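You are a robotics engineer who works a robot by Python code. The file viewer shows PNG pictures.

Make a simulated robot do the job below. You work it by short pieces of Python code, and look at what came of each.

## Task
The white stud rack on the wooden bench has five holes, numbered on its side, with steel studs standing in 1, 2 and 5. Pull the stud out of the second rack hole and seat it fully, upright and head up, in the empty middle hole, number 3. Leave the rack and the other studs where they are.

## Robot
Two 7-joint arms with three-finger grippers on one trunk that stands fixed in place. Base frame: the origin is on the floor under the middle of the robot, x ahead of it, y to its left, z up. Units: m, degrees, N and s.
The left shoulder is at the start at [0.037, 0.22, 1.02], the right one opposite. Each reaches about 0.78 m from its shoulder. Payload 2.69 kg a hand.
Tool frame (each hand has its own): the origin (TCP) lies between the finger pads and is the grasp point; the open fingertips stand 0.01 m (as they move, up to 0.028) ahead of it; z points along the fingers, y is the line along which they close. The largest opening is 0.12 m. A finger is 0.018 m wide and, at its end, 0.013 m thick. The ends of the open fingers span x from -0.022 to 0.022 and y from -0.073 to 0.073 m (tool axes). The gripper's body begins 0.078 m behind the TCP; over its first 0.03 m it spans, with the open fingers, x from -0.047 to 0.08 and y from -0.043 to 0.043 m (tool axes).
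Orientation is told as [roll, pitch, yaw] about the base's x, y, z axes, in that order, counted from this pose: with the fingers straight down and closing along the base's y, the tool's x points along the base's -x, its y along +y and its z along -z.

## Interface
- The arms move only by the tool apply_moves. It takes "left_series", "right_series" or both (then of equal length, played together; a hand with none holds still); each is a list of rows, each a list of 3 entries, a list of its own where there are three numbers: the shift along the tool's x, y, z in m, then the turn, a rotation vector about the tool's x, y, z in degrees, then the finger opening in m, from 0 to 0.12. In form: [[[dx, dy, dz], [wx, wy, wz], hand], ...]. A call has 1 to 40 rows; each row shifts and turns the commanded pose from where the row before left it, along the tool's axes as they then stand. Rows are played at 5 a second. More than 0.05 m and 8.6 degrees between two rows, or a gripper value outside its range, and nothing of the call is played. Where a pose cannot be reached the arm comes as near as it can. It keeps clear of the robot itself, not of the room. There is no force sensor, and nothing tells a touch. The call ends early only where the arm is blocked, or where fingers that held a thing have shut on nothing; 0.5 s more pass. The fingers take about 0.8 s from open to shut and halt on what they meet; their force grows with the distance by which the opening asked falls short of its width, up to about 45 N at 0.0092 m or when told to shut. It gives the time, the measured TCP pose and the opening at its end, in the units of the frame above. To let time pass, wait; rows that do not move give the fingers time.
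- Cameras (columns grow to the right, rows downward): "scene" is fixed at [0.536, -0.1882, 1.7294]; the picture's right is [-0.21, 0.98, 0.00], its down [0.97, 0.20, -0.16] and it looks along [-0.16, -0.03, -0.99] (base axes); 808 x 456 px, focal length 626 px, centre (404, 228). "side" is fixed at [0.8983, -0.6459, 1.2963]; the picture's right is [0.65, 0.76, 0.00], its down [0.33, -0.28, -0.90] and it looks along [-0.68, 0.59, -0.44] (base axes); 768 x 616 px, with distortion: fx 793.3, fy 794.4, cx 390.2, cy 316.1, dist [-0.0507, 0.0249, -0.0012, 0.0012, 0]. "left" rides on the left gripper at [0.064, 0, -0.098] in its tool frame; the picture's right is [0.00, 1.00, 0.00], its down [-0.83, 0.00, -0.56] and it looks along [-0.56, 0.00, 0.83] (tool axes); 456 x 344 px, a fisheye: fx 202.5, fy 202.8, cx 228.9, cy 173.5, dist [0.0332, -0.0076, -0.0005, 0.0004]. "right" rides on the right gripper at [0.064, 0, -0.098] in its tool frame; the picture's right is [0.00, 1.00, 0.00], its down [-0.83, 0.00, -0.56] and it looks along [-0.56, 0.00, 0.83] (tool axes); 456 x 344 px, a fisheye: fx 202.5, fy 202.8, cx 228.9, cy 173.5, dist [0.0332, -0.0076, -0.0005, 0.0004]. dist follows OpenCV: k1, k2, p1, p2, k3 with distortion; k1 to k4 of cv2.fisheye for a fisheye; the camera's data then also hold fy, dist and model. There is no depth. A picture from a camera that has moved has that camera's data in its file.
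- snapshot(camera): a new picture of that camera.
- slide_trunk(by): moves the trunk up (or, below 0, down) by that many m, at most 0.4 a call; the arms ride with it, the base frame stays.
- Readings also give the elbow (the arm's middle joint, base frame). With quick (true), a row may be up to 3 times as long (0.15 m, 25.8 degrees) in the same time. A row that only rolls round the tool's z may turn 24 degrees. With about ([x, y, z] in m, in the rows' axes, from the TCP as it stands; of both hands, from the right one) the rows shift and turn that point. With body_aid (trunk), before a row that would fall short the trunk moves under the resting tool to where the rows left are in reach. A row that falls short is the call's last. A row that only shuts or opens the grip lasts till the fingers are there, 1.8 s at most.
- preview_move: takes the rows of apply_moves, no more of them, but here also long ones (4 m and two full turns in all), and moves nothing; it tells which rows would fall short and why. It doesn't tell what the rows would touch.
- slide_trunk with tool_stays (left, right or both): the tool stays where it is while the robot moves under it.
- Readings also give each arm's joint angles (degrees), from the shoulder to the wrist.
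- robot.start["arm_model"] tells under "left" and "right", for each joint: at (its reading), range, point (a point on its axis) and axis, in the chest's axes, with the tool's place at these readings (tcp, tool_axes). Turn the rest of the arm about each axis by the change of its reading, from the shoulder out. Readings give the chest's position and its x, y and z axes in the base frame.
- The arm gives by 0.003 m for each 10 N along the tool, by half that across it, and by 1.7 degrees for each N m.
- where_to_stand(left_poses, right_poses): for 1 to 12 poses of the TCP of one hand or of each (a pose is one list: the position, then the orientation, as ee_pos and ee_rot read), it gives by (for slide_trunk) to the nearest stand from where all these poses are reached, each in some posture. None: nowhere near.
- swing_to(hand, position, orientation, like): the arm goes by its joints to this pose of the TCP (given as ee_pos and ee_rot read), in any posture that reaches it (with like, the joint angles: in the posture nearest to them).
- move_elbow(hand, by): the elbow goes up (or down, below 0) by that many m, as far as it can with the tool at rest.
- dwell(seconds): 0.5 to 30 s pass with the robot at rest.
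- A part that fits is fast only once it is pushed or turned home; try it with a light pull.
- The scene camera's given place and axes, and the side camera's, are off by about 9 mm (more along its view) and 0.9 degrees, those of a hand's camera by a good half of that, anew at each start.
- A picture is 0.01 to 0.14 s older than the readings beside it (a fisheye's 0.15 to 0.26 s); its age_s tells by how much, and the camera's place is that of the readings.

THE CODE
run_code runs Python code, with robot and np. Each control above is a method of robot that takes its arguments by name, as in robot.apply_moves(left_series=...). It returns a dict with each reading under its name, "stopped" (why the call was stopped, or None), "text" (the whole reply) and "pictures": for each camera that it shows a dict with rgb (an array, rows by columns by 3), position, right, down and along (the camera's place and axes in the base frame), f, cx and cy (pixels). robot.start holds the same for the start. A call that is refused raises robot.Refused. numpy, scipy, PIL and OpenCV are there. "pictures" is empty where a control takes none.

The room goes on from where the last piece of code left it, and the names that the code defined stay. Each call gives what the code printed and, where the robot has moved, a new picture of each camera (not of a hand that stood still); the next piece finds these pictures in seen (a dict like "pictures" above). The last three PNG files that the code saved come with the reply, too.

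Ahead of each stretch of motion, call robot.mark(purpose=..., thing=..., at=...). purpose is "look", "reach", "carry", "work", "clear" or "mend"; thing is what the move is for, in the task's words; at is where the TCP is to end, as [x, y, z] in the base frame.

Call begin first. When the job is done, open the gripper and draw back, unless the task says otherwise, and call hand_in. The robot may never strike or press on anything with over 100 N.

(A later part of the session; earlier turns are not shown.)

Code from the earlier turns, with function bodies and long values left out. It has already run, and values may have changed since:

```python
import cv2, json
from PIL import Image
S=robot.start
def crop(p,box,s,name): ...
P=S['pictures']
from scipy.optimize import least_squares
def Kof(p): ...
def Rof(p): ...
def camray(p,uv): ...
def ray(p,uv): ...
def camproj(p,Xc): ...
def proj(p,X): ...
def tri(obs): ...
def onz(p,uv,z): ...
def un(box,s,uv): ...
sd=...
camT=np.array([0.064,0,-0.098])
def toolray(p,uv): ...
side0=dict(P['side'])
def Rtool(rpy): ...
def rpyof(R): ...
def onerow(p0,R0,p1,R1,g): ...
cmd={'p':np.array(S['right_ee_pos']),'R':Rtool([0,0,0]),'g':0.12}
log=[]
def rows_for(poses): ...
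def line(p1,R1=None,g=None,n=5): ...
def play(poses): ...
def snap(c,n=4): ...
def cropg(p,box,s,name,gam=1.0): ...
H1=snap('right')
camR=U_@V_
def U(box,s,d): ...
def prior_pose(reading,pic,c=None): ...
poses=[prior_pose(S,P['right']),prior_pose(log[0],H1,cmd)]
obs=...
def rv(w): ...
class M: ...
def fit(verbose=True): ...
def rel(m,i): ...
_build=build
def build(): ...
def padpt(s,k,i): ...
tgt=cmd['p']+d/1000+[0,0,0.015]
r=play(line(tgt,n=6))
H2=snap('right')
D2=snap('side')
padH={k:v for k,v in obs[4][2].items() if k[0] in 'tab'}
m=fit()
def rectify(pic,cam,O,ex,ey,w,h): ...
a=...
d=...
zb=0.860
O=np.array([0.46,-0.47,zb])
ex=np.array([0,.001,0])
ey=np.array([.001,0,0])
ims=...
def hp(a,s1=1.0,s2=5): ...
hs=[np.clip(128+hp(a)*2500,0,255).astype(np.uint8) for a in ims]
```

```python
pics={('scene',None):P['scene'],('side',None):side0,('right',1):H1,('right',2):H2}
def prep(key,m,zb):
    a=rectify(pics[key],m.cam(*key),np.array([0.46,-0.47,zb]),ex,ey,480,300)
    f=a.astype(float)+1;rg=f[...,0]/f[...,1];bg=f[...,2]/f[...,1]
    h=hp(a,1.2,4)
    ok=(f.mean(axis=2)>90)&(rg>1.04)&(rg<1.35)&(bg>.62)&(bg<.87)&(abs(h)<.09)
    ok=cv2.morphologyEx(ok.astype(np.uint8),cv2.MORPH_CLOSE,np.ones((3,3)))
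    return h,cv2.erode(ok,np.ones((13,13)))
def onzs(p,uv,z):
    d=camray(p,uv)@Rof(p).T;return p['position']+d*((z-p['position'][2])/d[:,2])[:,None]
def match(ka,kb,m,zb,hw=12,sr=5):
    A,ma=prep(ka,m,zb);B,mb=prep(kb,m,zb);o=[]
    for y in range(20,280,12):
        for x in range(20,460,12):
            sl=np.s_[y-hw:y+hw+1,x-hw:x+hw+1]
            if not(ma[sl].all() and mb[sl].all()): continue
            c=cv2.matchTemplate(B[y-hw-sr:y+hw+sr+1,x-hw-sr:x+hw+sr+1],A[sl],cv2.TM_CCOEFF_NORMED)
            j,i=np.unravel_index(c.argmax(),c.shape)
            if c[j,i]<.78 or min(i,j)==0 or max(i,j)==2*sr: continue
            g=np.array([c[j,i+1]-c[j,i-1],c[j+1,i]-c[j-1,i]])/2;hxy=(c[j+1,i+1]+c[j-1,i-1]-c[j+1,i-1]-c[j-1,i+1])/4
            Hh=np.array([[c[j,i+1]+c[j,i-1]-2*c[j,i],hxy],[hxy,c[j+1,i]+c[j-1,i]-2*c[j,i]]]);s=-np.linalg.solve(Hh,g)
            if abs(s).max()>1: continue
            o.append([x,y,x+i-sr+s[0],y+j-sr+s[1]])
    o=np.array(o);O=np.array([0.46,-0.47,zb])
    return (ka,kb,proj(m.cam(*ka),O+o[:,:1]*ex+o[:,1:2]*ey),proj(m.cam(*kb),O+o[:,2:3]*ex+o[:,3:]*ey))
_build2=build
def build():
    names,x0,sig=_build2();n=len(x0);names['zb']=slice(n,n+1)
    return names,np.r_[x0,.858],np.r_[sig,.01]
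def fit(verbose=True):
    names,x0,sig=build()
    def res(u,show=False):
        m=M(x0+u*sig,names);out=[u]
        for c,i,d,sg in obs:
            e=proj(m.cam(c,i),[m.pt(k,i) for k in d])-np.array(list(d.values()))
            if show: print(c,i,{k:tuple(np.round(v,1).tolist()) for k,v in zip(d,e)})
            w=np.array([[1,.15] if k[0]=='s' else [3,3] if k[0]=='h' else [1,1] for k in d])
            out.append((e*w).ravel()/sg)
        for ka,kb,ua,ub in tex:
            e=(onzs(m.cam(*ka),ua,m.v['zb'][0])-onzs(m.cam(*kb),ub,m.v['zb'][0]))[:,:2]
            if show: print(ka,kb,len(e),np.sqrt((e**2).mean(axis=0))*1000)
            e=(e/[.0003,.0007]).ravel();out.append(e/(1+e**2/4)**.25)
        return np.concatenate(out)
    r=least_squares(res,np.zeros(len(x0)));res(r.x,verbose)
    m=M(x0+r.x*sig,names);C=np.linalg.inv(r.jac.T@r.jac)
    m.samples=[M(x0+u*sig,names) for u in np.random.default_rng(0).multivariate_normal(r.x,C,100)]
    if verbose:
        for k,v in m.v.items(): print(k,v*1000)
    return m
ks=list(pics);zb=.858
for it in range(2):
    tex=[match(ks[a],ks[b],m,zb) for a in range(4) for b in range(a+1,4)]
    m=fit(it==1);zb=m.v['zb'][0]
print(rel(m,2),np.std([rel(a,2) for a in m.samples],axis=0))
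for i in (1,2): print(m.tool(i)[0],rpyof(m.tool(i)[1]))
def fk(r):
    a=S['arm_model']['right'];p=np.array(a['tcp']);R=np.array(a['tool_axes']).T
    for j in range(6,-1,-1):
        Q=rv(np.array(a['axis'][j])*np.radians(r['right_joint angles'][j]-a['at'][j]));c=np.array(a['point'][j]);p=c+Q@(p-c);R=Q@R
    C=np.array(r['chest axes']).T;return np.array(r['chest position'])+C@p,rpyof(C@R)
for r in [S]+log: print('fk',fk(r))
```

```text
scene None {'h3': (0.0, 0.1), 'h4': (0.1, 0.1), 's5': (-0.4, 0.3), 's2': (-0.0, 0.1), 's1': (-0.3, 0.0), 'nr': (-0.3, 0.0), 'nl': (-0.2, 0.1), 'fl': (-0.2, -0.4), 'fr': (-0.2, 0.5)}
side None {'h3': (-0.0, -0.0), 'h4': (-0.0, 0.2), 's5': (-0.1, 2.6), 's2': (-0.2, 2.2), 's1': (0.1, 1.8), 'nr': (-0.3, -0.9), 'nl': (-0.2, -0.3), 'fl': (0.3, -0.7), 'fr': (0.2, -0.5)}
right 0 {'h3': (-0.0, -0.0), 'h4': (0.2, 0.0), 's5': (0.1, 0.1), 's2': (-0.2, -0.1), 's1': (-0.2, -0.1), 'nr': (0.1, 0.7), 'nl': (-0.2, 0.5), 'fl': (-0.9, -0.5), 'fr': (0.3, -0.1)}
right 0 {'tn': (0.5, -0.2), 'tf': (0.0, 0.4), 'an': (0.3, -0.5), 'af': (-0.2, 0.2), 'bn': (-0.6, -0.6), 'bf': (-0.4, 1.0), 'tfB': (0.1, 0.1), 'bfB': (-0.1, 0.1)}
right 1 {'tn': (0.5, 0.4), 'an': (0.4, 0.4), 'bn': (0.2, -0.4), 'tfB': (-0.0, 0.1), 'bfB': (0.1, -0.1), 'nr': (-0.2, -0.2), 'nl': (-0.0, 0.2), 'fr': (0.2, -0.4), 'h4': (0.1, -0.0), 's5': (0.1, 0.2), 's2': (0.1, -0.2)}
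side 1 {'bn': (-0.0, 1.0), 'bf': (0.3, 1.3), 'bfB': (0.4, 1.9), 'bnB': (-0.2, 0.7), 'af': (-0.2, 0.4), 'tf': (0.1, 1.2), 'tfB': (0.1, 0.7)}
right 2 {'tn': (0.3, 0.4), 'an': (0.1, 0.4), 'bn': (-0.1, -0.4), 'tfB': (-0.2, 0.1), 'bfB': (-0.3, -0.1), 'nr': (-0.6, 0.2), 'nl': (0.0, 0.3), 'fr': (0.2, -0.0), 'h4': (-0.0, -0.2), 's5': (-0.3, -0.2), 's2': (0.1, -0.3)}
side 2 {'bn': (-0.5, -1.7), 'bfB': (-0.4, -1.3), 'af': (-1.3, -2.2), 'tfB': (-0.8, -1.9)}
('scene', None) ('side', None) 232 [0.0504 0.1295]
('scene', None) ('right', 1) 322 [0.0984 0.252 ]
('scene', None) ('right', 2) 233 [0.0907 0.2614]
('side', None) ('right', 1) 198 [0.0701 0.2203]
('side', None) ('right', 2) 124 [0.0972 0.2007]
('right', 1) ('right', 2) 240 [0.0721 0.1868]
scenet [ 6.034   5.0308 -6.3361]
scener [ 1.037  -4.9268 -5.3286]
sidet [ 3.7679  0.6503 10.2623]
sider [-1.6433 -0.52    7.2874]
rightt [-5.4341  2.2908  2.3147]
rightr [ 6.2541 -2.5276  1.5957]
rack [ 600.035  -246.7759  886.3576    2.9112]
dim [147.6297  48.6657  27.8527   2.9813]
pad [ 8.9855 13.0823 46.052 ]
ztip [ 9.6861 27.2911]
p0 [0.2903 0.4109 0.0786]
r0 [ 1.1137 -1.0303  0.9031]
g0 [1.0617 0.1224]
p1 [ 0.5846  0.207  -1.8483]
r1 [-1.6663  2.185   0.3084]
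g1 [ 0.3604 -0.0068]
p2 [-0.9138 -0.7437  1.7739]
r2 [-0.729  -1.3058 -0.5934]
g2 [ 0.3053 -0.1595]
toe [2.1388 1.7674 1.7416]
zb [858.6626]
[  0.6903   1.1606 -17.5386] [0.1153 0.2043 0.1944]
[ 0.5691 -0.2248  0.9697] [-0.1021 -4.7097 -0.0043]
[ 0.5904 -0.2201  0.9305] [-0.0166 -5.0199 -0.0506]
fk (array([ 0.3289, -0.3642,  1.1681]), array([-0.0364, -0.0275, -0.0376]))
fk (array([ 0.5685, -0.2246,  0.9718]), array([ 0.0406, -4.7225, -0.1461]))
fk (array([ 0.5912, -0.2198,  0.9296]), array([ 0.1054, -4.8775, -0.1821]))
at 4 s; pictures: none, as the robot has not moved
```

```python
def campose(pic,i,m,ref=('scene',None)):
    key=('right',i);old=pics.get(key);pics[key]=pic
    _,_,ua,ub=match(ref,key,m,m.v['zb'][0]);pics[key]=old
    X=onzs(m.cam(*ref),ua,m.v['zb'][0]);c0=m.cam('right',i)
    def mk(u):
        c=dict(c0);R=rv(u[3:])@Rof(c0);c.update(position=c0['position']+u[:3],right=R[:,0],down=R[:,1],along=R[:,2]);return c
    r=least_squares(lambda u:((onzs(mk(u),ub,m.v['zb'][0])-X)[:,:2]/[.0001,.00025]).ravel(),np.zeros(6),loss='soft_l1',x_scale=.001)
    return r.x*1000,len(X),np.sqrt(np.mean(r.fun**2))
print('H1',campose(H1,1,m));print('H2',campose(H2,2,m))
for i in (0,1):
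    print(log[i]['pictures'].keys())
    if 'right' in log[i]['pictures']: print('log',i,campose(log[i]['pictures']['right'],i+1,m),log[i]['pictures']['right']['age_s'])
for k in range(3):
    q=robot.snapshot(camera='right')['pictures']['right'];print(campose(q,2,m),q['age_s'],q['position'])
q=snap('side');print(np.abs(q['rgb'].astype(float)-D2['rgb'])[300:500,480:620].mean())
```

```text
H1 (array([ 0.0038, -0.0067, -0.0147, -0.0301,  0.0005, -0.0248]), 322, np.float64(1.0021917740379178))
H2 (array([-0.0678, -0.0088, -0.0186,  0.101 , -0.4282,  0.0556]), 234, np.float64(1.0032184379501923))
dict_keys([])
dict_keys([])
(array([-0.0274,  0.0437,  0.0034, -0.089 , -0.1761,  0.0059]), 234, np.float64(0.9760072444336254)) 0.228 [ 0.5197 -0.2199  1.0208]
(array([-0.075 , -0.0004, -0.0188,  0.0196, -0.4628,  0.0573]), 232, np.float64(1.0048982186537647)) 0.228 [ 0.5197 -0.2199  1.0208]
(array([-0.0878, -0.019 , -0.0209,  0.1193, -0.5236,  0.0348]), 234, np.float64(1.0366635742235961)) 0.228 [ 0.5197 -0.2199  1.0208]
0.4403214285714286
at 4 s; pictures: none, as the robot has not moved
```

```python
r=robot.dwell(seconds=0.5);print(r['right_ee_pos'],r['right_ee_rot'],fk(r))
H2=snap('right');D2b=snap('side')
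print(campose(H2,2,m),np.abs(D2b['rgb'].astype(float)-D2['rgb'])[300:500,480:620].mean())
cropg(H2,(85,105,295,195),7,'a.png',0.75)
cropg(D2b,(495,430,615,545),10,'b.png',0.8)
```

```text
[0.5915, -0.2191, 0.9285] [0.1, -5.1, -0.2] (array([ 0.5911, -0.2197,  0.9299]), array([ 0.0642, -4.9437, -0.133 ]))
(array([ 1.0849,  0.4965, -3.7419,  0.4543, -4.7031,  0.4217]), 165, np.float64(0.8831232452100934)) 1.321297619047619
at 5 s; pictures: scene, side, a.png, b.png
```

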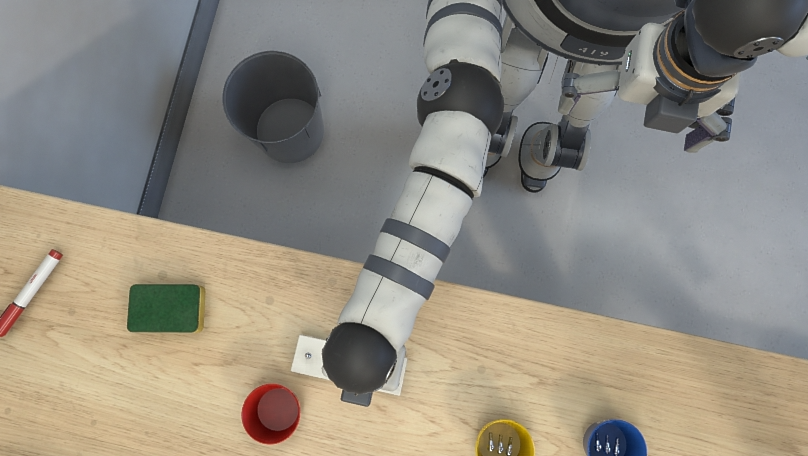

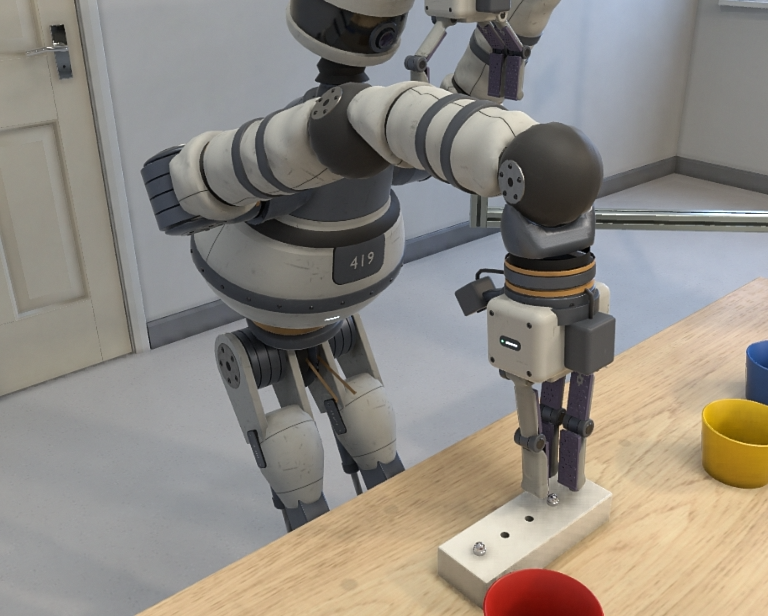

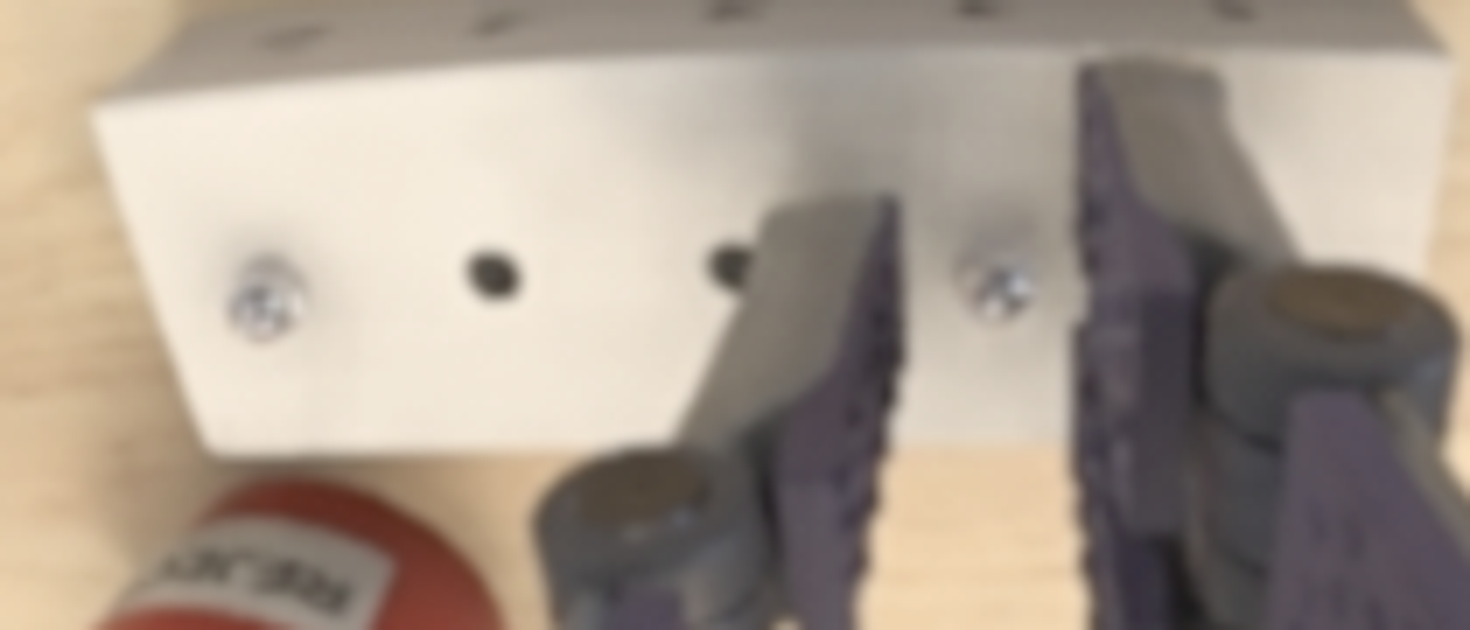

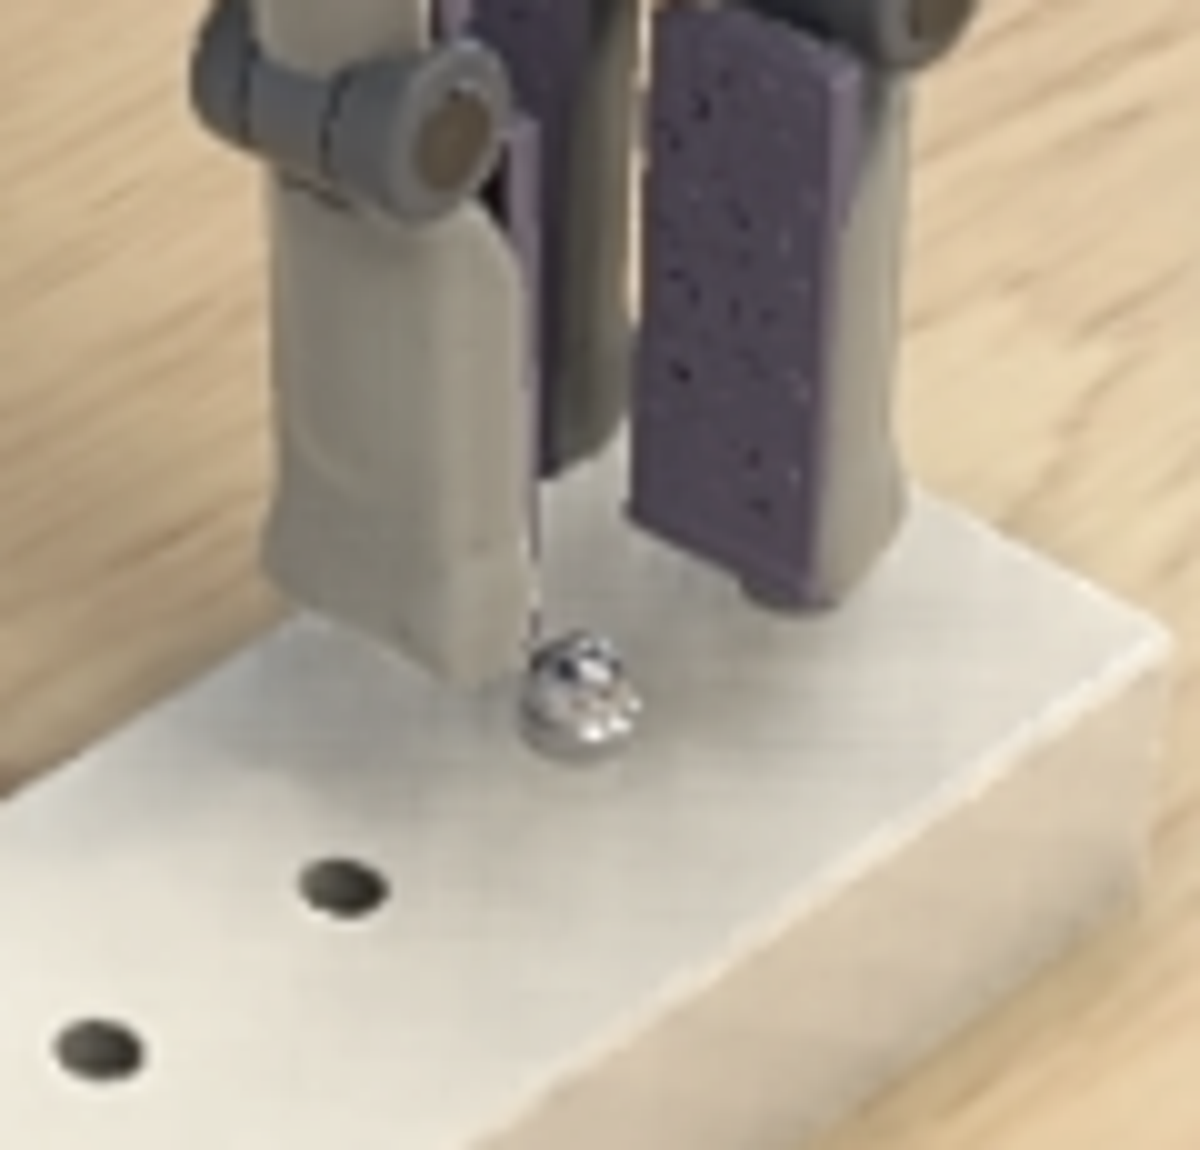

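```python
pics[('right',2)]=H2
obs[6]=('right',2,{**padH,**U((85,105),7,dict(nr=(89,107),nl=(1456,56),fr=(211,457),h4=(494,275),h3=(734,267),s5=(266,300),s2=(997,281)))},0.4)
for i,rr in enumerate([S,log[0],r]):
    p_,e_=fk(rr);poses[i]=(p_,Rtool(e_),poses[i][2])
m.v['p2']=np.array([0,0,-.003]);m.v['p1']=np.array([0.0005,0,-.002]);m.v['r2']*=0;m.v['r1']*=0
for it in range(2):
    tex=[match(ks[a],ks[b],m,zb) for a in range(4) for b in range(a+1,4)]
    m=fit(it==1);zb=m.v['zb'][0]
print(rel(m,2),np.std([rel(a,2) for a in m.samples],axis=0))
for i in (1,2): print(m.tool(i)[0],rpyof(m.tool(i)[1]))
for k in ['an','af','bn','bf','tn','tf']: print(k,(m.pt(k,2)-m.pt('h2'))*1000)
```

```text
scene None {'h3': (-0.0, 0.1), 'h4': (0.1, 0.0), 's5': (-0.4, 0.3), 's2': (-0.1, 0.1), 's1': (-0.4, 0.0), 'nr': (-0.4, -0.1), 'nl': (-0.2, 0.1), 'fl': (-0.2, -0.4), 'fr': (-0.2, 0.4)}
side None {'h3': (-0.1, -0.0), 'h4': (-0.0, 0.2), 's5': (0.0, 2.3), 's2': (-0.2, 2.1), 's1': (-0.1, 1.7), 'nr': (-0.4, -0.9), 'nl': (-0.3, -0.3), 'fl': (0.3, -0.7), 'fr': (0.2, -0.4)}
right 0 {'h3': (-0.0, -0.0), 'h4': (0.2, 0.0), 's5': (0.1, 0.1), 's2': (-0.2, -0.0), 's1': (-0.2, 0.0), 'nr': (0.1, 0.7), 'nl': (-0.1, 0.6), 'fl': (-0.8, -0.4), 'fr': (0.2, -0.1)}
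right 0 {'tn': (0.4, -0.3), 'tf': (-0.2, -0.0), 'an': (0.5, -0.5), 'af': (-0.0, -0.2), 'bn': (-0.5, -0.6), 'bf': (-0.3, 0.7), 'tfB': (-0.0, 0.2), 'bfB': (-0.1, 0.4)}
right 1 {'tn': (0.4, 0.4), 'an': (0.4, 0.3), 'bn': (0.1, -0.4), 'tfB': (-0.1, 0.2), 'bfB': (0.1, 0.1), 'nr': (-0.3, -0.3), 'nl': (-0.1, 0.1), 'fr': (0.1, -0.4), 'h4': (0.1, -0.0), 's5': (0.0, 0.3), 's2': (-0.0, -0.2)}
side 1 {'bn': (-0.5, -0.3), 'bf': (-0.6, -0.2), 'bfB': (-0.4, 0.4), 'bnB': (-0.5, -0.6), 'af': (-0.9, -1.0), 'tf': (-0.6, -0.3), 'tfB': (-0.4, -0.8)}
right 2 {'tn': (0.4, 0.4), 'an': (0.3, 0.3), 'bn': (0.1, -0.4), 'tfB': (-0.1, 0.2), 'bfB': (-0.1, 0.1), 'nr': (-0.4, 0.2), 'nl': (-0.2, 0.2), 'fr': (-0.2, -0.4), 'h4': (-0.1, -0.0), 'h3': (0.4, 0.0), 's5': (-0.3, -0.1), 's2': (-0.2, -0.3)}
side 2 {'bn': (0.8, 1.1), 'bfB': (0.4, 1.5), 'af': (-0.2, 0.5), 'tfB': (0.3, 1.0)}
('scene', None) ('side', None) 230 [0.0496 0.1319]
('scene', None) ('right', 1) 326 [0.1038 0.2419]
('scene', None) ('right', 2) 223 [0.0886 0.2563]
('side', None) ('right', 1) 197 [0.0754 0.2243]
('side', None) ('right', 2) 112 [0.0859 0.2391]
('right', 1) ('right', 2) 228 [0.068  0.1559]
scenet [ 4.7639  5.4215 -5.4006]
scener [ 1.5473 -3.7057 -3.9126]
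sidet [ 2.6742 -0.4756 11.7276]
sider [-1.5475  1.1196  7.9122]
rightt [-6.1166  2.1973  3.6006]
rightr [ 4.7556 -2.1059  1.2804]
rack [ 599.5999 -247.1743  888.1093    1.2122]
dim [147.1408  48.5683  27.6942   3.1453]
pad [ 8.7454 12.9523 45.8726]
ztip [ 9.7066 27.0399]
p0 [0.3243 0.4968 0.1687]
r0 [ 1.6024 -1.4381  1.0876]
g0 [0.4484 0.1022]
p1 [-0.2962 -0.3846  0.2806]
r1 [-2.6929  2.5641  0.1482]
g1 [ 0.269  -0.0538]
p2 [-0.0569 -0.2246 -0.4559]
r2 [-0.6651 -2.4554 -0.2998]
g2 [ 0.2616 -0.0892]
toe [1.8173 1.7106 1.6656]
zb [860.5249]
[ -0.3005   0.431  -15.0148] [0.1115 0.217  0.2118]
[ 0.5683 -0.225   0.972 ] [-0.1145 -4.576  -0.125 ]
[ 0.591  -0.2199  0.9295] [ 0.0263 -5.0845 -0.1469]
an [-27.766    7.6134  12.5194]
af [-10.3441   7.5687  14.0696]
bn [-1.9634  7.5472 14.8152]
bf [15.4585  7.5026 16.3654]
tn [-14.9054  -8.5428  13.66  ]
tf [ 2.5165 -8.5875 15.2101]
at 5 s; pictures: none, as the robot has not moved
```

```python
poses.append(poses[1]) # index 3: side picture at hover; index 1 is loose
obs[5]=('side',3,obs[5][2],0.5)
_build3=build
def build():
    names,x0,sig=_build3();sig[names['p1']]=.005;sig[names['r1']]=.01;sig[names['p3']]=.001
    return names,x0,sig
m=fit();zb=m.v['zb'][0]
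print(rel(m,2),np.std([rel(a,2) for a in m.samples],axis=0))
for i in (1,2,3): print(m.tool(i)[0],rpyof(m.tool(i)[1]))
for k in ['an','af','bn','bf','tn','tf']: print(k,(m.pt(k,2)-m.pt('h2'))*1000)
```

```text
scene None {'h3': (-0.0, 0.1), 'h4': (0.1, 0.1), 's5': (-0.4, 0.3), 's2': (-0.1, 0.1), 's1': (-0.4, 0.0), 'nr': (-0.4, -0.0), 'nl': (-0.2, 0.1), 'fl': (-0.2, -0.3), 'fr': (-0.2, 0.5)}
side None {'h3': (-0.1, -0.0), 'h4': (-0.0, 0.2), 's5': (-0.0, 2.3), 's2': (-0.3, 2.1), 's1': (-0.1, 1.7), 'nr': (-0.4, -0.9), 'nl': (-0.3, -0.3), 'fl': (0.3, -0.7), 'fr': (0.1, -0.4)}
right 0 {'h3': (-0.0, -0.0), 'h4': (0.1, -0.0), 's5': (0.1, 0.1), 's2': (-0.1, -0.0), 's1': (-0.1, -0.0), 'nr': (-0.0, 0.6), 'nl': (-0.0, 0.5), 'fl': (-0.8, -0.4), 'fr': (0.1, -0.1)}
right 0 {'tn': (0.3, -0.3), 'tf': (-0.3, -0.2), 'an': (0.5, -0.4), 'af': (0.0, -0.3), 'bn': (-0.5, -0.6), 'bf': (-0.3, 0.5), 'tfB': (-0.0, 0.4), 'bfB': (-0.1, 0.3)}
right 1 {'tn': (0.3, 0.3), 'an': (0.2, 0.3), 'bn': (-0.0, -0.6), 'tfB': (-0.1, 0.2), 'bfB': (-0.2, 0.0), 'nr': (-0.3, -0.3), 'nl': (-0.1, 0.1), 'fr': (0.1, -0.4), 'h4': (0.1, -0.0), 's5': (0.0, 0.3), 's2': (-0.0, -0.1)}
side 3 {'bn': (0.2, 0.1), 'bf': (-0.1, 0.0), 'bfB': (-0.0, 0.8), 'bnB': (0.1, -0.1), 'af': (-0.2, -0.6), 'tf': (0.2, -0.1), 'tfB': (-0.1, -0.2)}
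right 2 {'tn': (0.3, 0.3), 'an': (0.3, 0.3), 'bn': (0.0, -0.6), 'tfB': (-0.1, 0.2), 'bfB': (-0.0, 0.0), 'nr': (-0.4, 0.2), 'nl': (-0.2, 0.2), 'fr': (-0.1, -0.4), 'h4': (-0.1, -0.0), 'h3': (0.4, 0.0), 's5': (-0.3, -0.0), 's2': (-0.2, -0.3)}
side 2 {'bn': (0.3, 0.2), 'bfB': (-0.3, 0.7), 'af': (-0.7, -0.5), 'tfB': (-0.2, 0.1)}
('scene', None) ('side', None) 230 [0.0479 0.1304]
('scene', None) ('right', 1) 326 [0.1029 0.2425]
('scene', None) ('right', 2) 223 [0.0886 0.255 ]
('side', None) ('right', 1) 197 [0.0739 0.22  ]
('side', None) ('right', 2) 112 [0.0859 0.2376]
('right', 1) ('right', 2) 228 [0.0689 0.1592]
scenet [ 4.7225  4.6989 -7.2311]
scener [ 1.0052 -3.7956 -4.5093]
sidet [ 2.9044 -0.4946  9.9352]
sider [-1.5137  0.3759  7.7713]
rightt [-6.1744  2.0767  4.0936]
rightr [ 2.8945 -0.8744  1.4893]
rack [ 599.8547 -247.322   887.8662    1.7678]
dim [147.4986  48.7005  27.763    3.1813]
pad [ 8.667  12.8826 45.8108]
ztip [ 9.7355 27.0386]
p0 [0.1744 0.2801 0.0284]
r0 [ 0.695  -0.4701  0.629 ]
g0 [0.2678 0.1422]
p1 [-0.6263 -0.5382  0.8509]
r1 [-3.6381  3.9812  0.1773]
g1 [ 0.2289 -0.1025]
p2 [-0.2811 -0.3206 -0.0107]
r2 [-1.7536 -0.6727 -0.3113]
g2 [ 0.2329 -0.0636]
p3 [ 0.2372 -0.1654 -0.1335]
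r3 [-0.1417 -0.5281  0.1718]
g3 [ 0.1869 -0.0148]
toe [1.7457 1.6434 1.6728 1.953 ]
zb [860.2079]
[  0.2101   0.4768 -15.6888] [0.1535 0.1997 0.2519]
[ 0.5679 -0.2252  0.9726] [-0.169  -4.4949 -0.1191]
[ 0.5908 -0.22    0.9299] [-0.0365 -4.9825 -0.1421]
[ 0.5688 -0.2248  0.9716] [ 0.0325 -4.7528 -0.1356]
an [-28.1335   7.5617  13.2475]
af [-10.8649   7.5189  14.753 ]
bn [-2.4656  7.4981 15.4853]
bf [14.8029  7.4552 16.9908]
tn [-15.3403  -8.5357  14.3766]
tf [ 1.9282 -8.5786 15.8821]
at 5 s; pictures: none, as the robot has not moved
```

```python
from PIL import ImageDraw
c=m.cam('side');tiles=[]
for pic,k in [(side0,'h5'),(side0,'h2'),(side0,'h1'),(D2b,'h2')]:
    X=m.pt(k);d=X-c['position'];d/=np.linalg.norm(d);e1=np.cross(d,[0,0,1]);e1/=np.linalg.norm(e1);e2=np.cross(d,e1);s=.00005
    a=Image.fromarray(rectify(pic,c,X-e1*s*170-e2*s*250,e1*s,e2*s,340,380));dr=ImageDraw.Draw(a)
    for rr,z,col in [(4.6,0,'red'),(4.6,3.5,'green'),(2.5,8,'blue')]:
        for t in np.linspace(0,2*np.pi,30):
            q=np.array([rr*np.cos(t),rr*np.sin(t),z])/1000;u,v=170+q@e1/s,250+q@e2/s;dr.ellipse([u-1,v-1,u+1,v+1],fill=col)
    tiles.append(np.array(a))
Image.fromarray(np.hstack(tiles)).save('a.png')
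c=m.cam('scene');tiles=[]
for uv in [(500,443),(607,444)]:
    X=onz(c,uv,zb+.006);s=.00007
    tiles.append(rectify(P['scene'],c,X-[300*s,330*s,0],np.array([0,s,0]),np.array([s,0,0]),660,600))
Image.fromarray(np.hstack(tiles)).save('b.png')
for pit in [-3,-3.5,-4,-4.5]:
    R_=Rtool([0,pit,0]);x=0.591+.027*np.radians(5+pit)
    print(pit,robot.preview_move(right_series=rows_for([(np.array(p),R_,0.016) for p in [[x,-0.219,0.916],[x,-0.219,0.942],[x,-0.247,0.942],[x,-0.247,0.916]]]))['text'])
```

```text
-3 every row is in reach
-3.5 every row is in reach
-4 every row is in reach
-4.5 every row is in reach
at 5 s; pictures: scene, side, a.png, b.png
```

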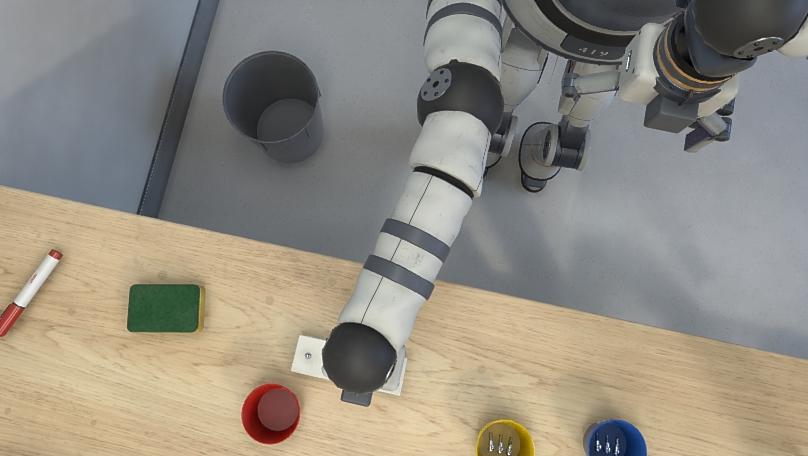

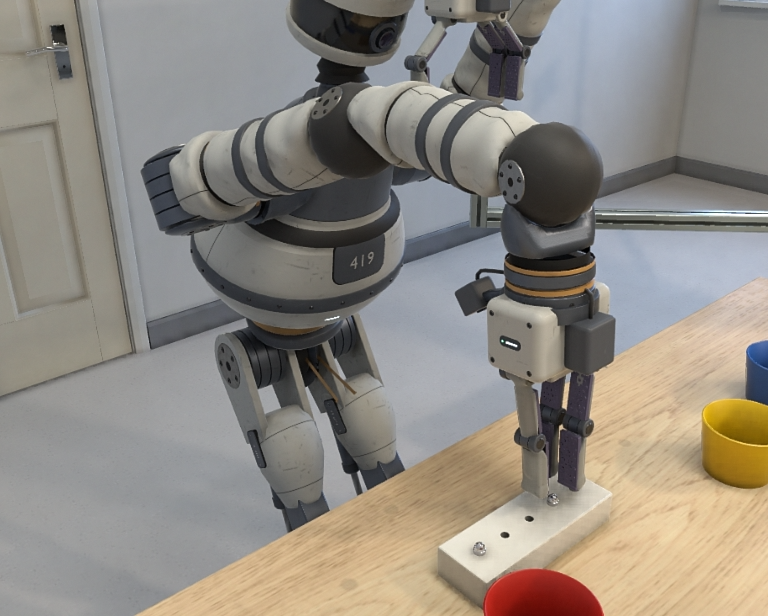

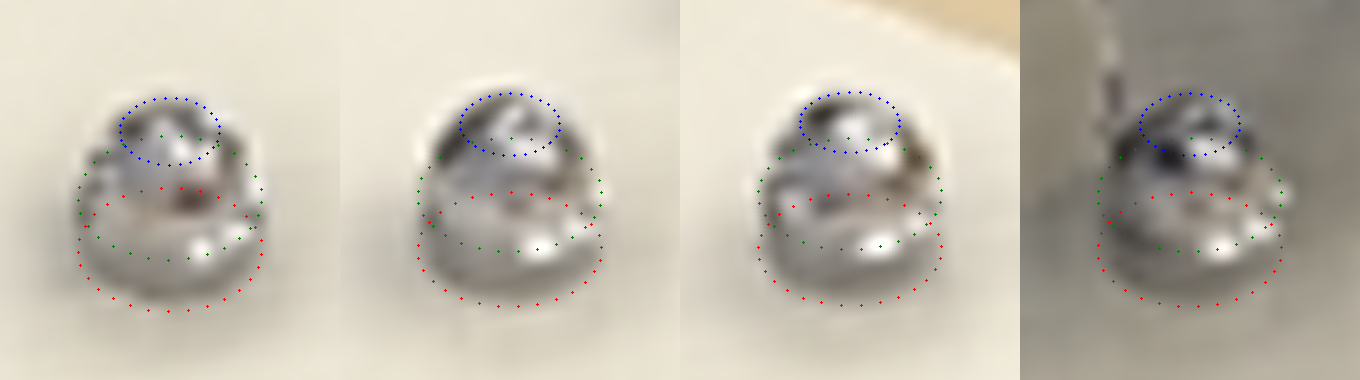

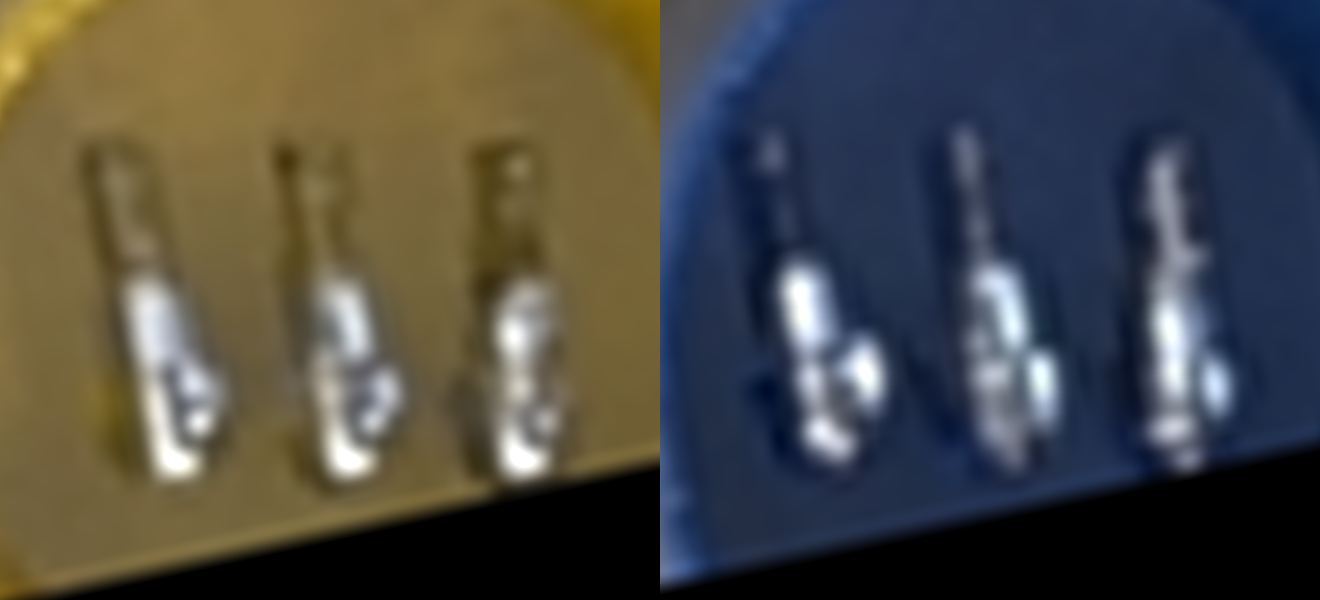

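```python
G=np.array([-.0065,0,.027])
RG=Rtool([0,-3.5,0])
gp=cmd['p']+cmd['R']@G+rel(m,2)/1000+[0,0,.0016]
tgt=gp-RG@G
off=m.tool(2)[0]-fk(r)[0]
def handpose(pic,rr):
    p_,e_=fk(rr);t=p_+off;R=Rtool(e_);zb=m.v['zb'][0]
    def mk(t,R):
        c=dict(P['right']);Rc=R@camR@rv(m.v['rightr']);c.update(position=t+R@(camT+m.v['rightt']),right=Rc[:,0],down=Rc[:,1],along=Rc[:,2]);return c
    pics[('now',0)]=pic
    class MM:
        def cam(s,c,i): return mk(t,R) if c=='now' else m.cam(c,i)
    for it in range(2):
        Xs=[];us=[]
        for ref in [('scene',None),('right',2)]:
            _,_,ua,ub=match(ref,('now',0),MM(),zb);Xs.append(onzs(m.cam(*ref),ua,zb));us.append(ub)
        X=np.vstack(Xs);ub=np.vstack(us)
        q=least_squares(lambda u:((onzs(mk(t+u[:3]/1e3,rv(u[3:]/1e3)@R),ub,zb)-X)[:,:2]/[.0001,.00025]).ravel(),np.zeros(6),loss='soft_l1')
        t=t+q.x[:3]/1e3;R=rv(q.x[3:]/1e3)@R
    print('hand',t,rpyof(R),'fk',p_,e_,'n',len(X),'rms',np.sqrt(np.mean(q.fun**2)).round(2))
    print('G-h2',(t+R@G-m.pt('h2'))*1e3,'G-h3',(t+R@G-m.pt('h3'))*1e3)
    return t,R,mk(t,R)
def look():
    rr=robot.dwell(seconds=0.5);H=snap('right');D=snap('side');print('width',rr['right_gripper_width'],rr['right_joint angles'])
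    t,R,c=handpose(H,rr)
    cropg(H,(165,105,285,195),11,'a.png',0.75);cropg(D,(495,465,595,545),12,'b.png',0.8)
    return dict(H=H,D=D,t=t,R=R,c=c,rr=rr,cmd=dict(cmd))
def play(poses):
    r=robot.apply_moves(right_series=rows_for(poses))
    cmd['p'],cmd['R'],cmd['g']=np.array(poses[-1][0]),poses[-1][1],poses[-1][2]
    print(r['t'],r['right_ee_pos'],r['right_ee_rot'],r['right_gripper_width'],r['chest position']);print('cmd',cmd['p'],rpyof(cmd['R']),cmd['g'],'stopped',r['stopped'])
    if r['stopped']: print(r['text'])
    log.append(r);return r
robot.mark(purpose='reach',thing='stud in rack hole 2',at=tgt.tolist())
play(line(tgt,RG,n=5))
L3=look()
```

```text
6.0 [0.5914, -0.2191, 0.9158] [-0.3, -3.6, 0.1] 0.0156 [0.0189, 0.0001, 1.0274]
cmd [ 0.5916 -0.2188  0.9156] [ 0.  -3.5  0. ] 0.016 stopped None
width 0.0156 [133.6, -11.8, -45.4, 33.5, 45.9, -86.5, -12.3]
hand [ 0.5915 -0.2191  0.9173] [-0.2693 -3.695  -0.0589] fk [ 0.5915 -0.2187  0.9173] [-0.1452 -3.5898 -0.0775] n 435 rms 0.79
G-h2 [-0.0648  0.2832  2.9404] G-h3 [-0.1139 28.0461  2.9404]
at 7 s; pictures: scene, right, side, a.png, b.png
```

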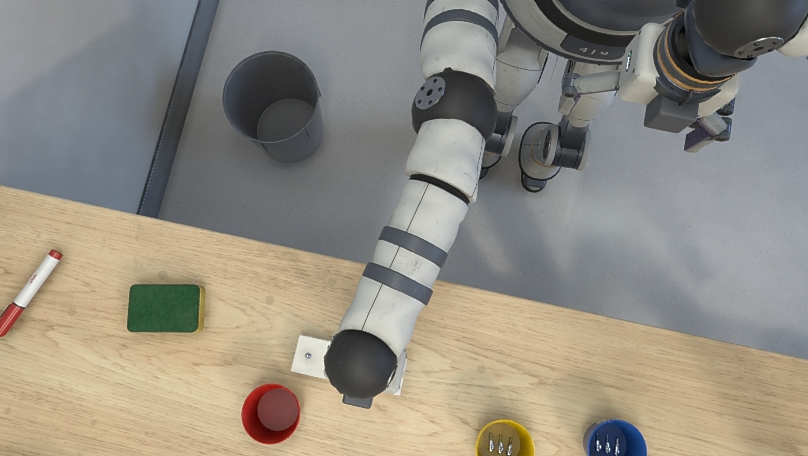

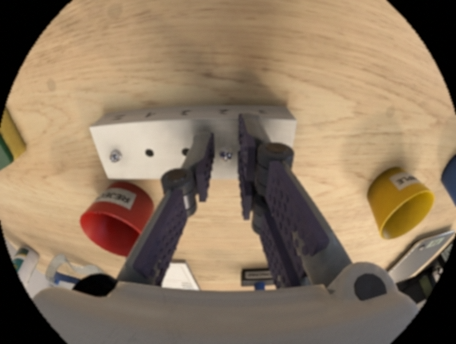

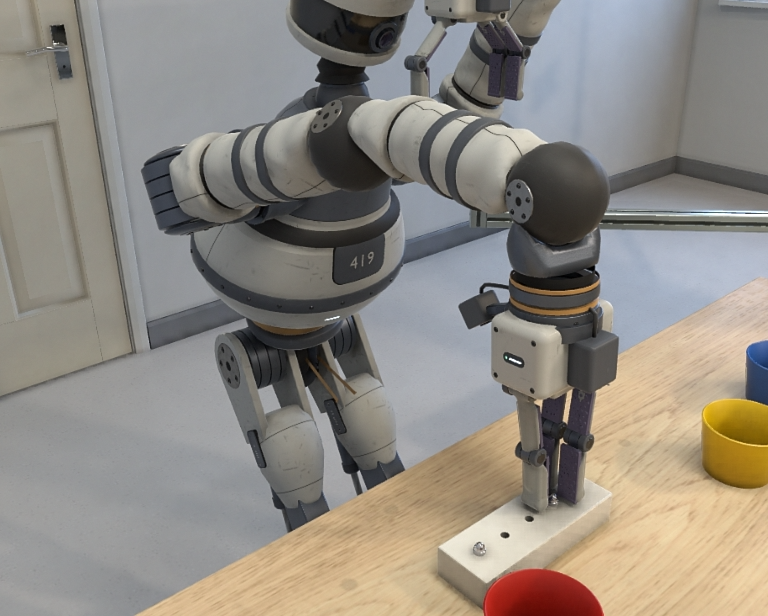

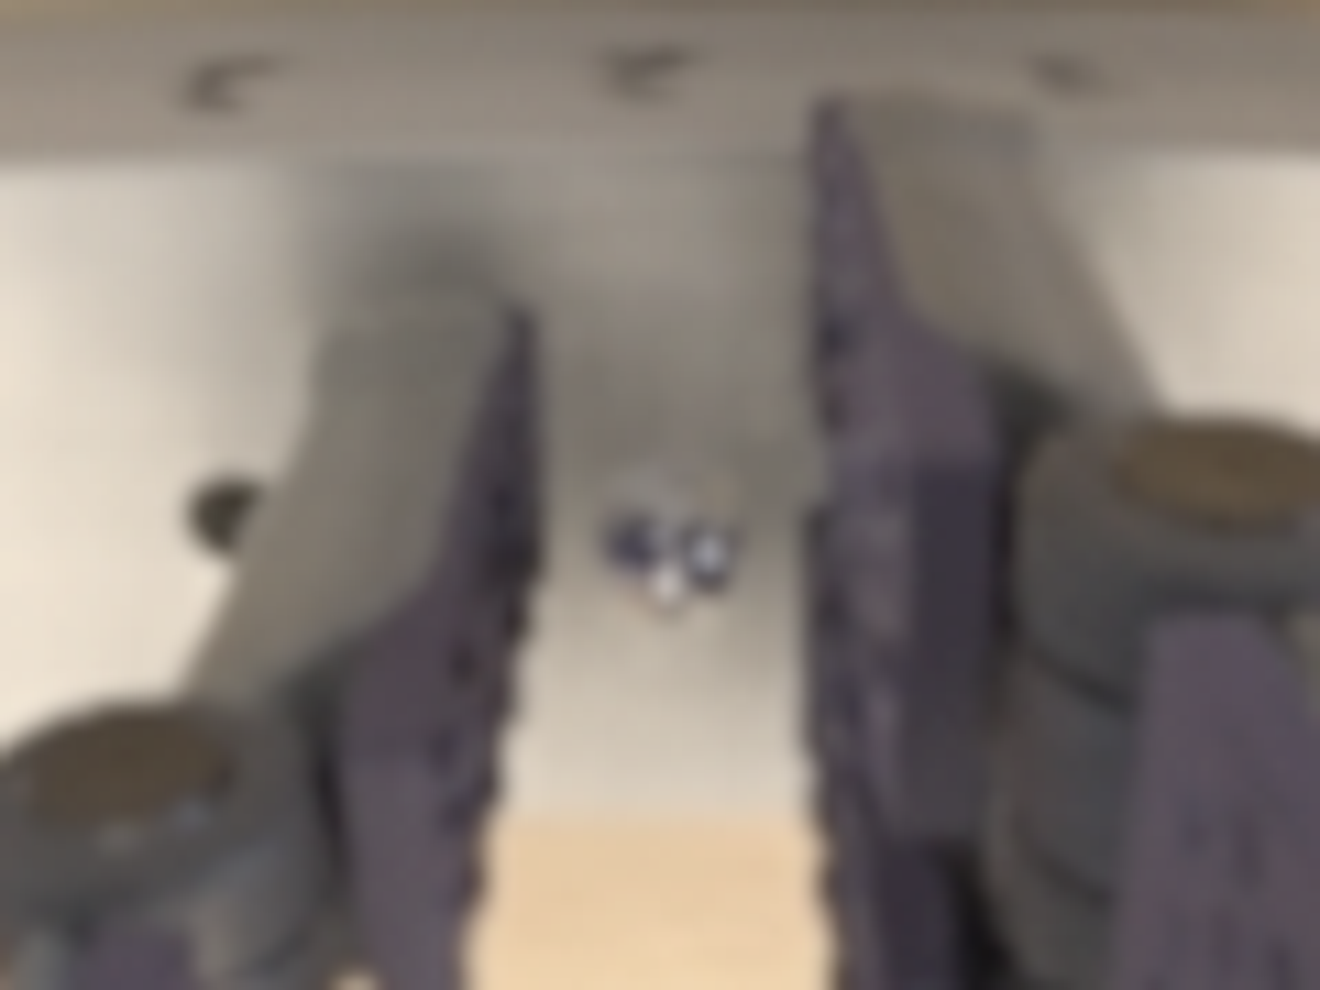

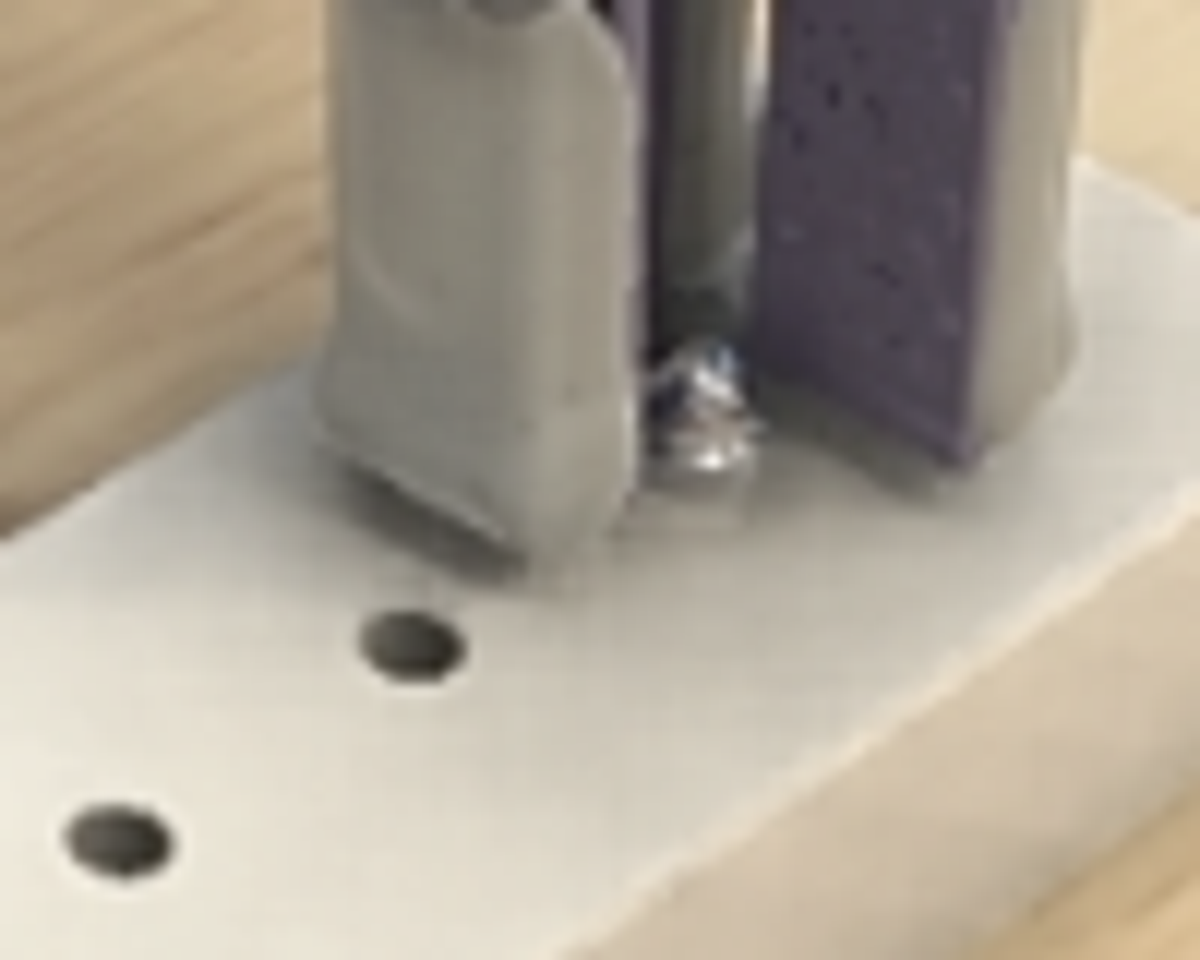

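```python
for pit in [-1,-1.5,-2,-2.5]:
    R_=Rtool([0,pit,0]);x=0.591+.027*np.radians(5+pit)
    print(pit,robot.preview_move(right_series=rows_for([(np.array(p),R_,0.016) for p in [[x,-0.219,0.916],[x,-0.219,0.938],[x,-0.247,0.938],[x,-0.247,0.916]]]))['text'])
for rr in [log[0],log[1],r,log[2],L3['rr']]: print(rr['t'],rr['right_ee_pos'],rr['right_ee_rot'],fk(rr))
def holec(pic,uv,r=8):
    u,v=np.round(uv).astype(int);g=pic['rgb'][v-r:v+r+1,u-r:u+r+1].astype(np.float32).mean(axis=2)
    g=cv2.resize(g,None,fx=10,fy=10,interpolation=cv2.INTER_CUBIC);th=(np.median(g)+g[r*10-10:r*10+20,r*10-10:r*10+20].mean())/2
    n,lab,st,ce=cv2.connectedComponentsWithStats((g<th).astype(np.uint8));k=lab[r*10+5,r*10+5]
    return un((u-r,v-r),10,ce[k])
for D in [side0,D2b,L3['D']]: print(holec(D,sd['h3']),holec(D,sd['h4']))
```

```text
-1 right hand would fall short: row 2 (row 2: the arm is stretched; short by 0.022 m and 0.0 degrees; the last pose is in reach with the trunk moved by -0.05 m; with body_aid the robot looks for a place from which the rows are in reach)
-1.5 right hand would fall short: row 2 (row 2: the arm is stretched; short by 0.012 m and 0.0 degrees; another posture of the arm reaches the last pose; with body_aid the robot looks for a place from which the rows are in reach)
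-2 right hand would fall short: row 3 (row 3: the arm is stretched; short by 0.018 m and 0.0 degrees; another posture of the arm reaches the last pose; with body_aid the robot looks for a place from which the rows are in reach)
-2.5 every row is in reach
2.9 [0.5695, -0.2256, 0.9715] [0.0, -4.8, -0.2] (array([ 0.5685, -0.2246,  0.9718]), array([ 0.0406, -4.7225, -0.1461]))
4.4 [0.5915, -0.2191, 0.9282] [0.0, -5.0, -0.2] (array([ 0.5912, -0.2198,  0.9296]), array([ 0.1054, -4.8775, -0.1821]))
4.9 [0.5915, -0.2191, 0.9285] [0.1, -5.1, -0.2] (array([ 0.5911, -0.2197,  0.9299]), array([ 0.0642, -4.9437, -0.133 ]))
6.0 [0.5914, -0.2191, 0.9158] [-0.3, -3.6, 0.1] (array([ 0.592 , -0.2186,  0.9174]), array([-0.2907, -3.7008, -0.0174]))
6.5 [0.5914, -0.2191, 0.9158] [-0.3, -3.6, 0.1] (array([ 0.5915, -0.2187,  0.9173]), array([-0.1452, -3.5898, -0.0775]))
[528.8828 518.3105] [504.547  534.5848]
[528.9768 518.2626] [504.5612 534.5746]
[529.0038 518.295 ] [504.5857 534.6846]
at 7 s; pictures: scene, side
```

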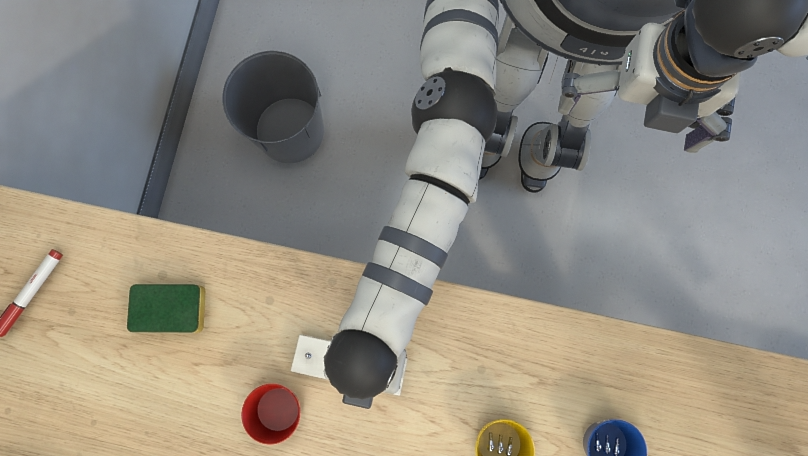

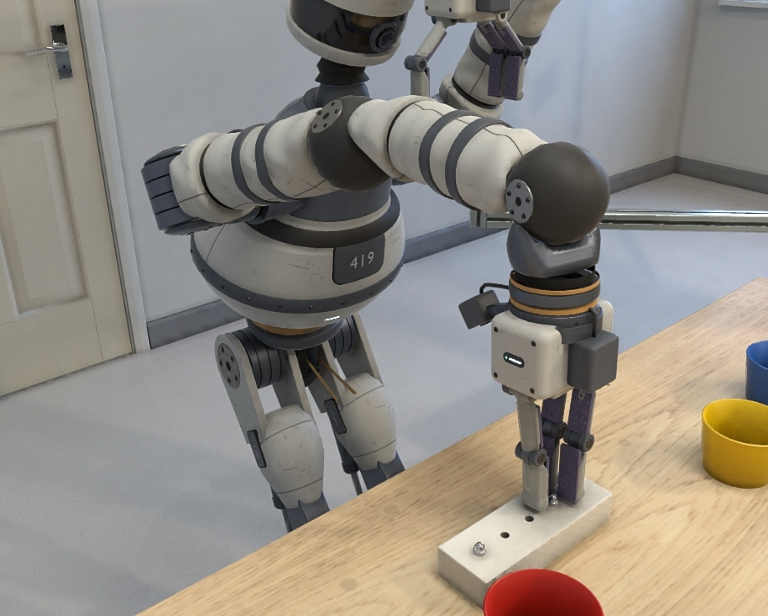

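```python
RG=Rtool([0,-2.8,0])
gp=cmd['p']+cmd['R']@G+[0,-.0002,-.0009]
tgt=gp-RG@G
robot.mark(purpose='reach',thing='stud in rack hole 2',at=tgt.tolist())
play(line(tgt,RG,n=2))
L4=look()
for D in [L4['D']]: print(holec(D,sd['h3']),holec(D,sd['h4']))
```

```text
7.4 [0.593, -0.2208, 0.9167] [0.2, -2.9, 0.0] 0.0156 [0.0187, 0.0002, 1.0275]
cmd [ 0.5919 -0.219   0.9148] [ 0.  -2.8  0. ] 0.016 stopped None
width 0.0156 [132.0, -10.1, -45.4, 29.1, 45.7, -88.7, -10.8]
hand [ 0.5921 -0.2198  0.917 ] [ 0.0511 -2.8957 -0.0747] fk [ 0.5924 -0.2188  0.9165] [ 0.175  -2.827  -0.0216] n 433 rms 0.8
G-h2 [ 0.1409 -0.2147  2.4712] G-h3 [ 0.0918 27.5482  2.4712]
[528.9937 518.2495] [504.5582 534.6886]
at 8 s; pictures: scene, side, a.png, b.png
```

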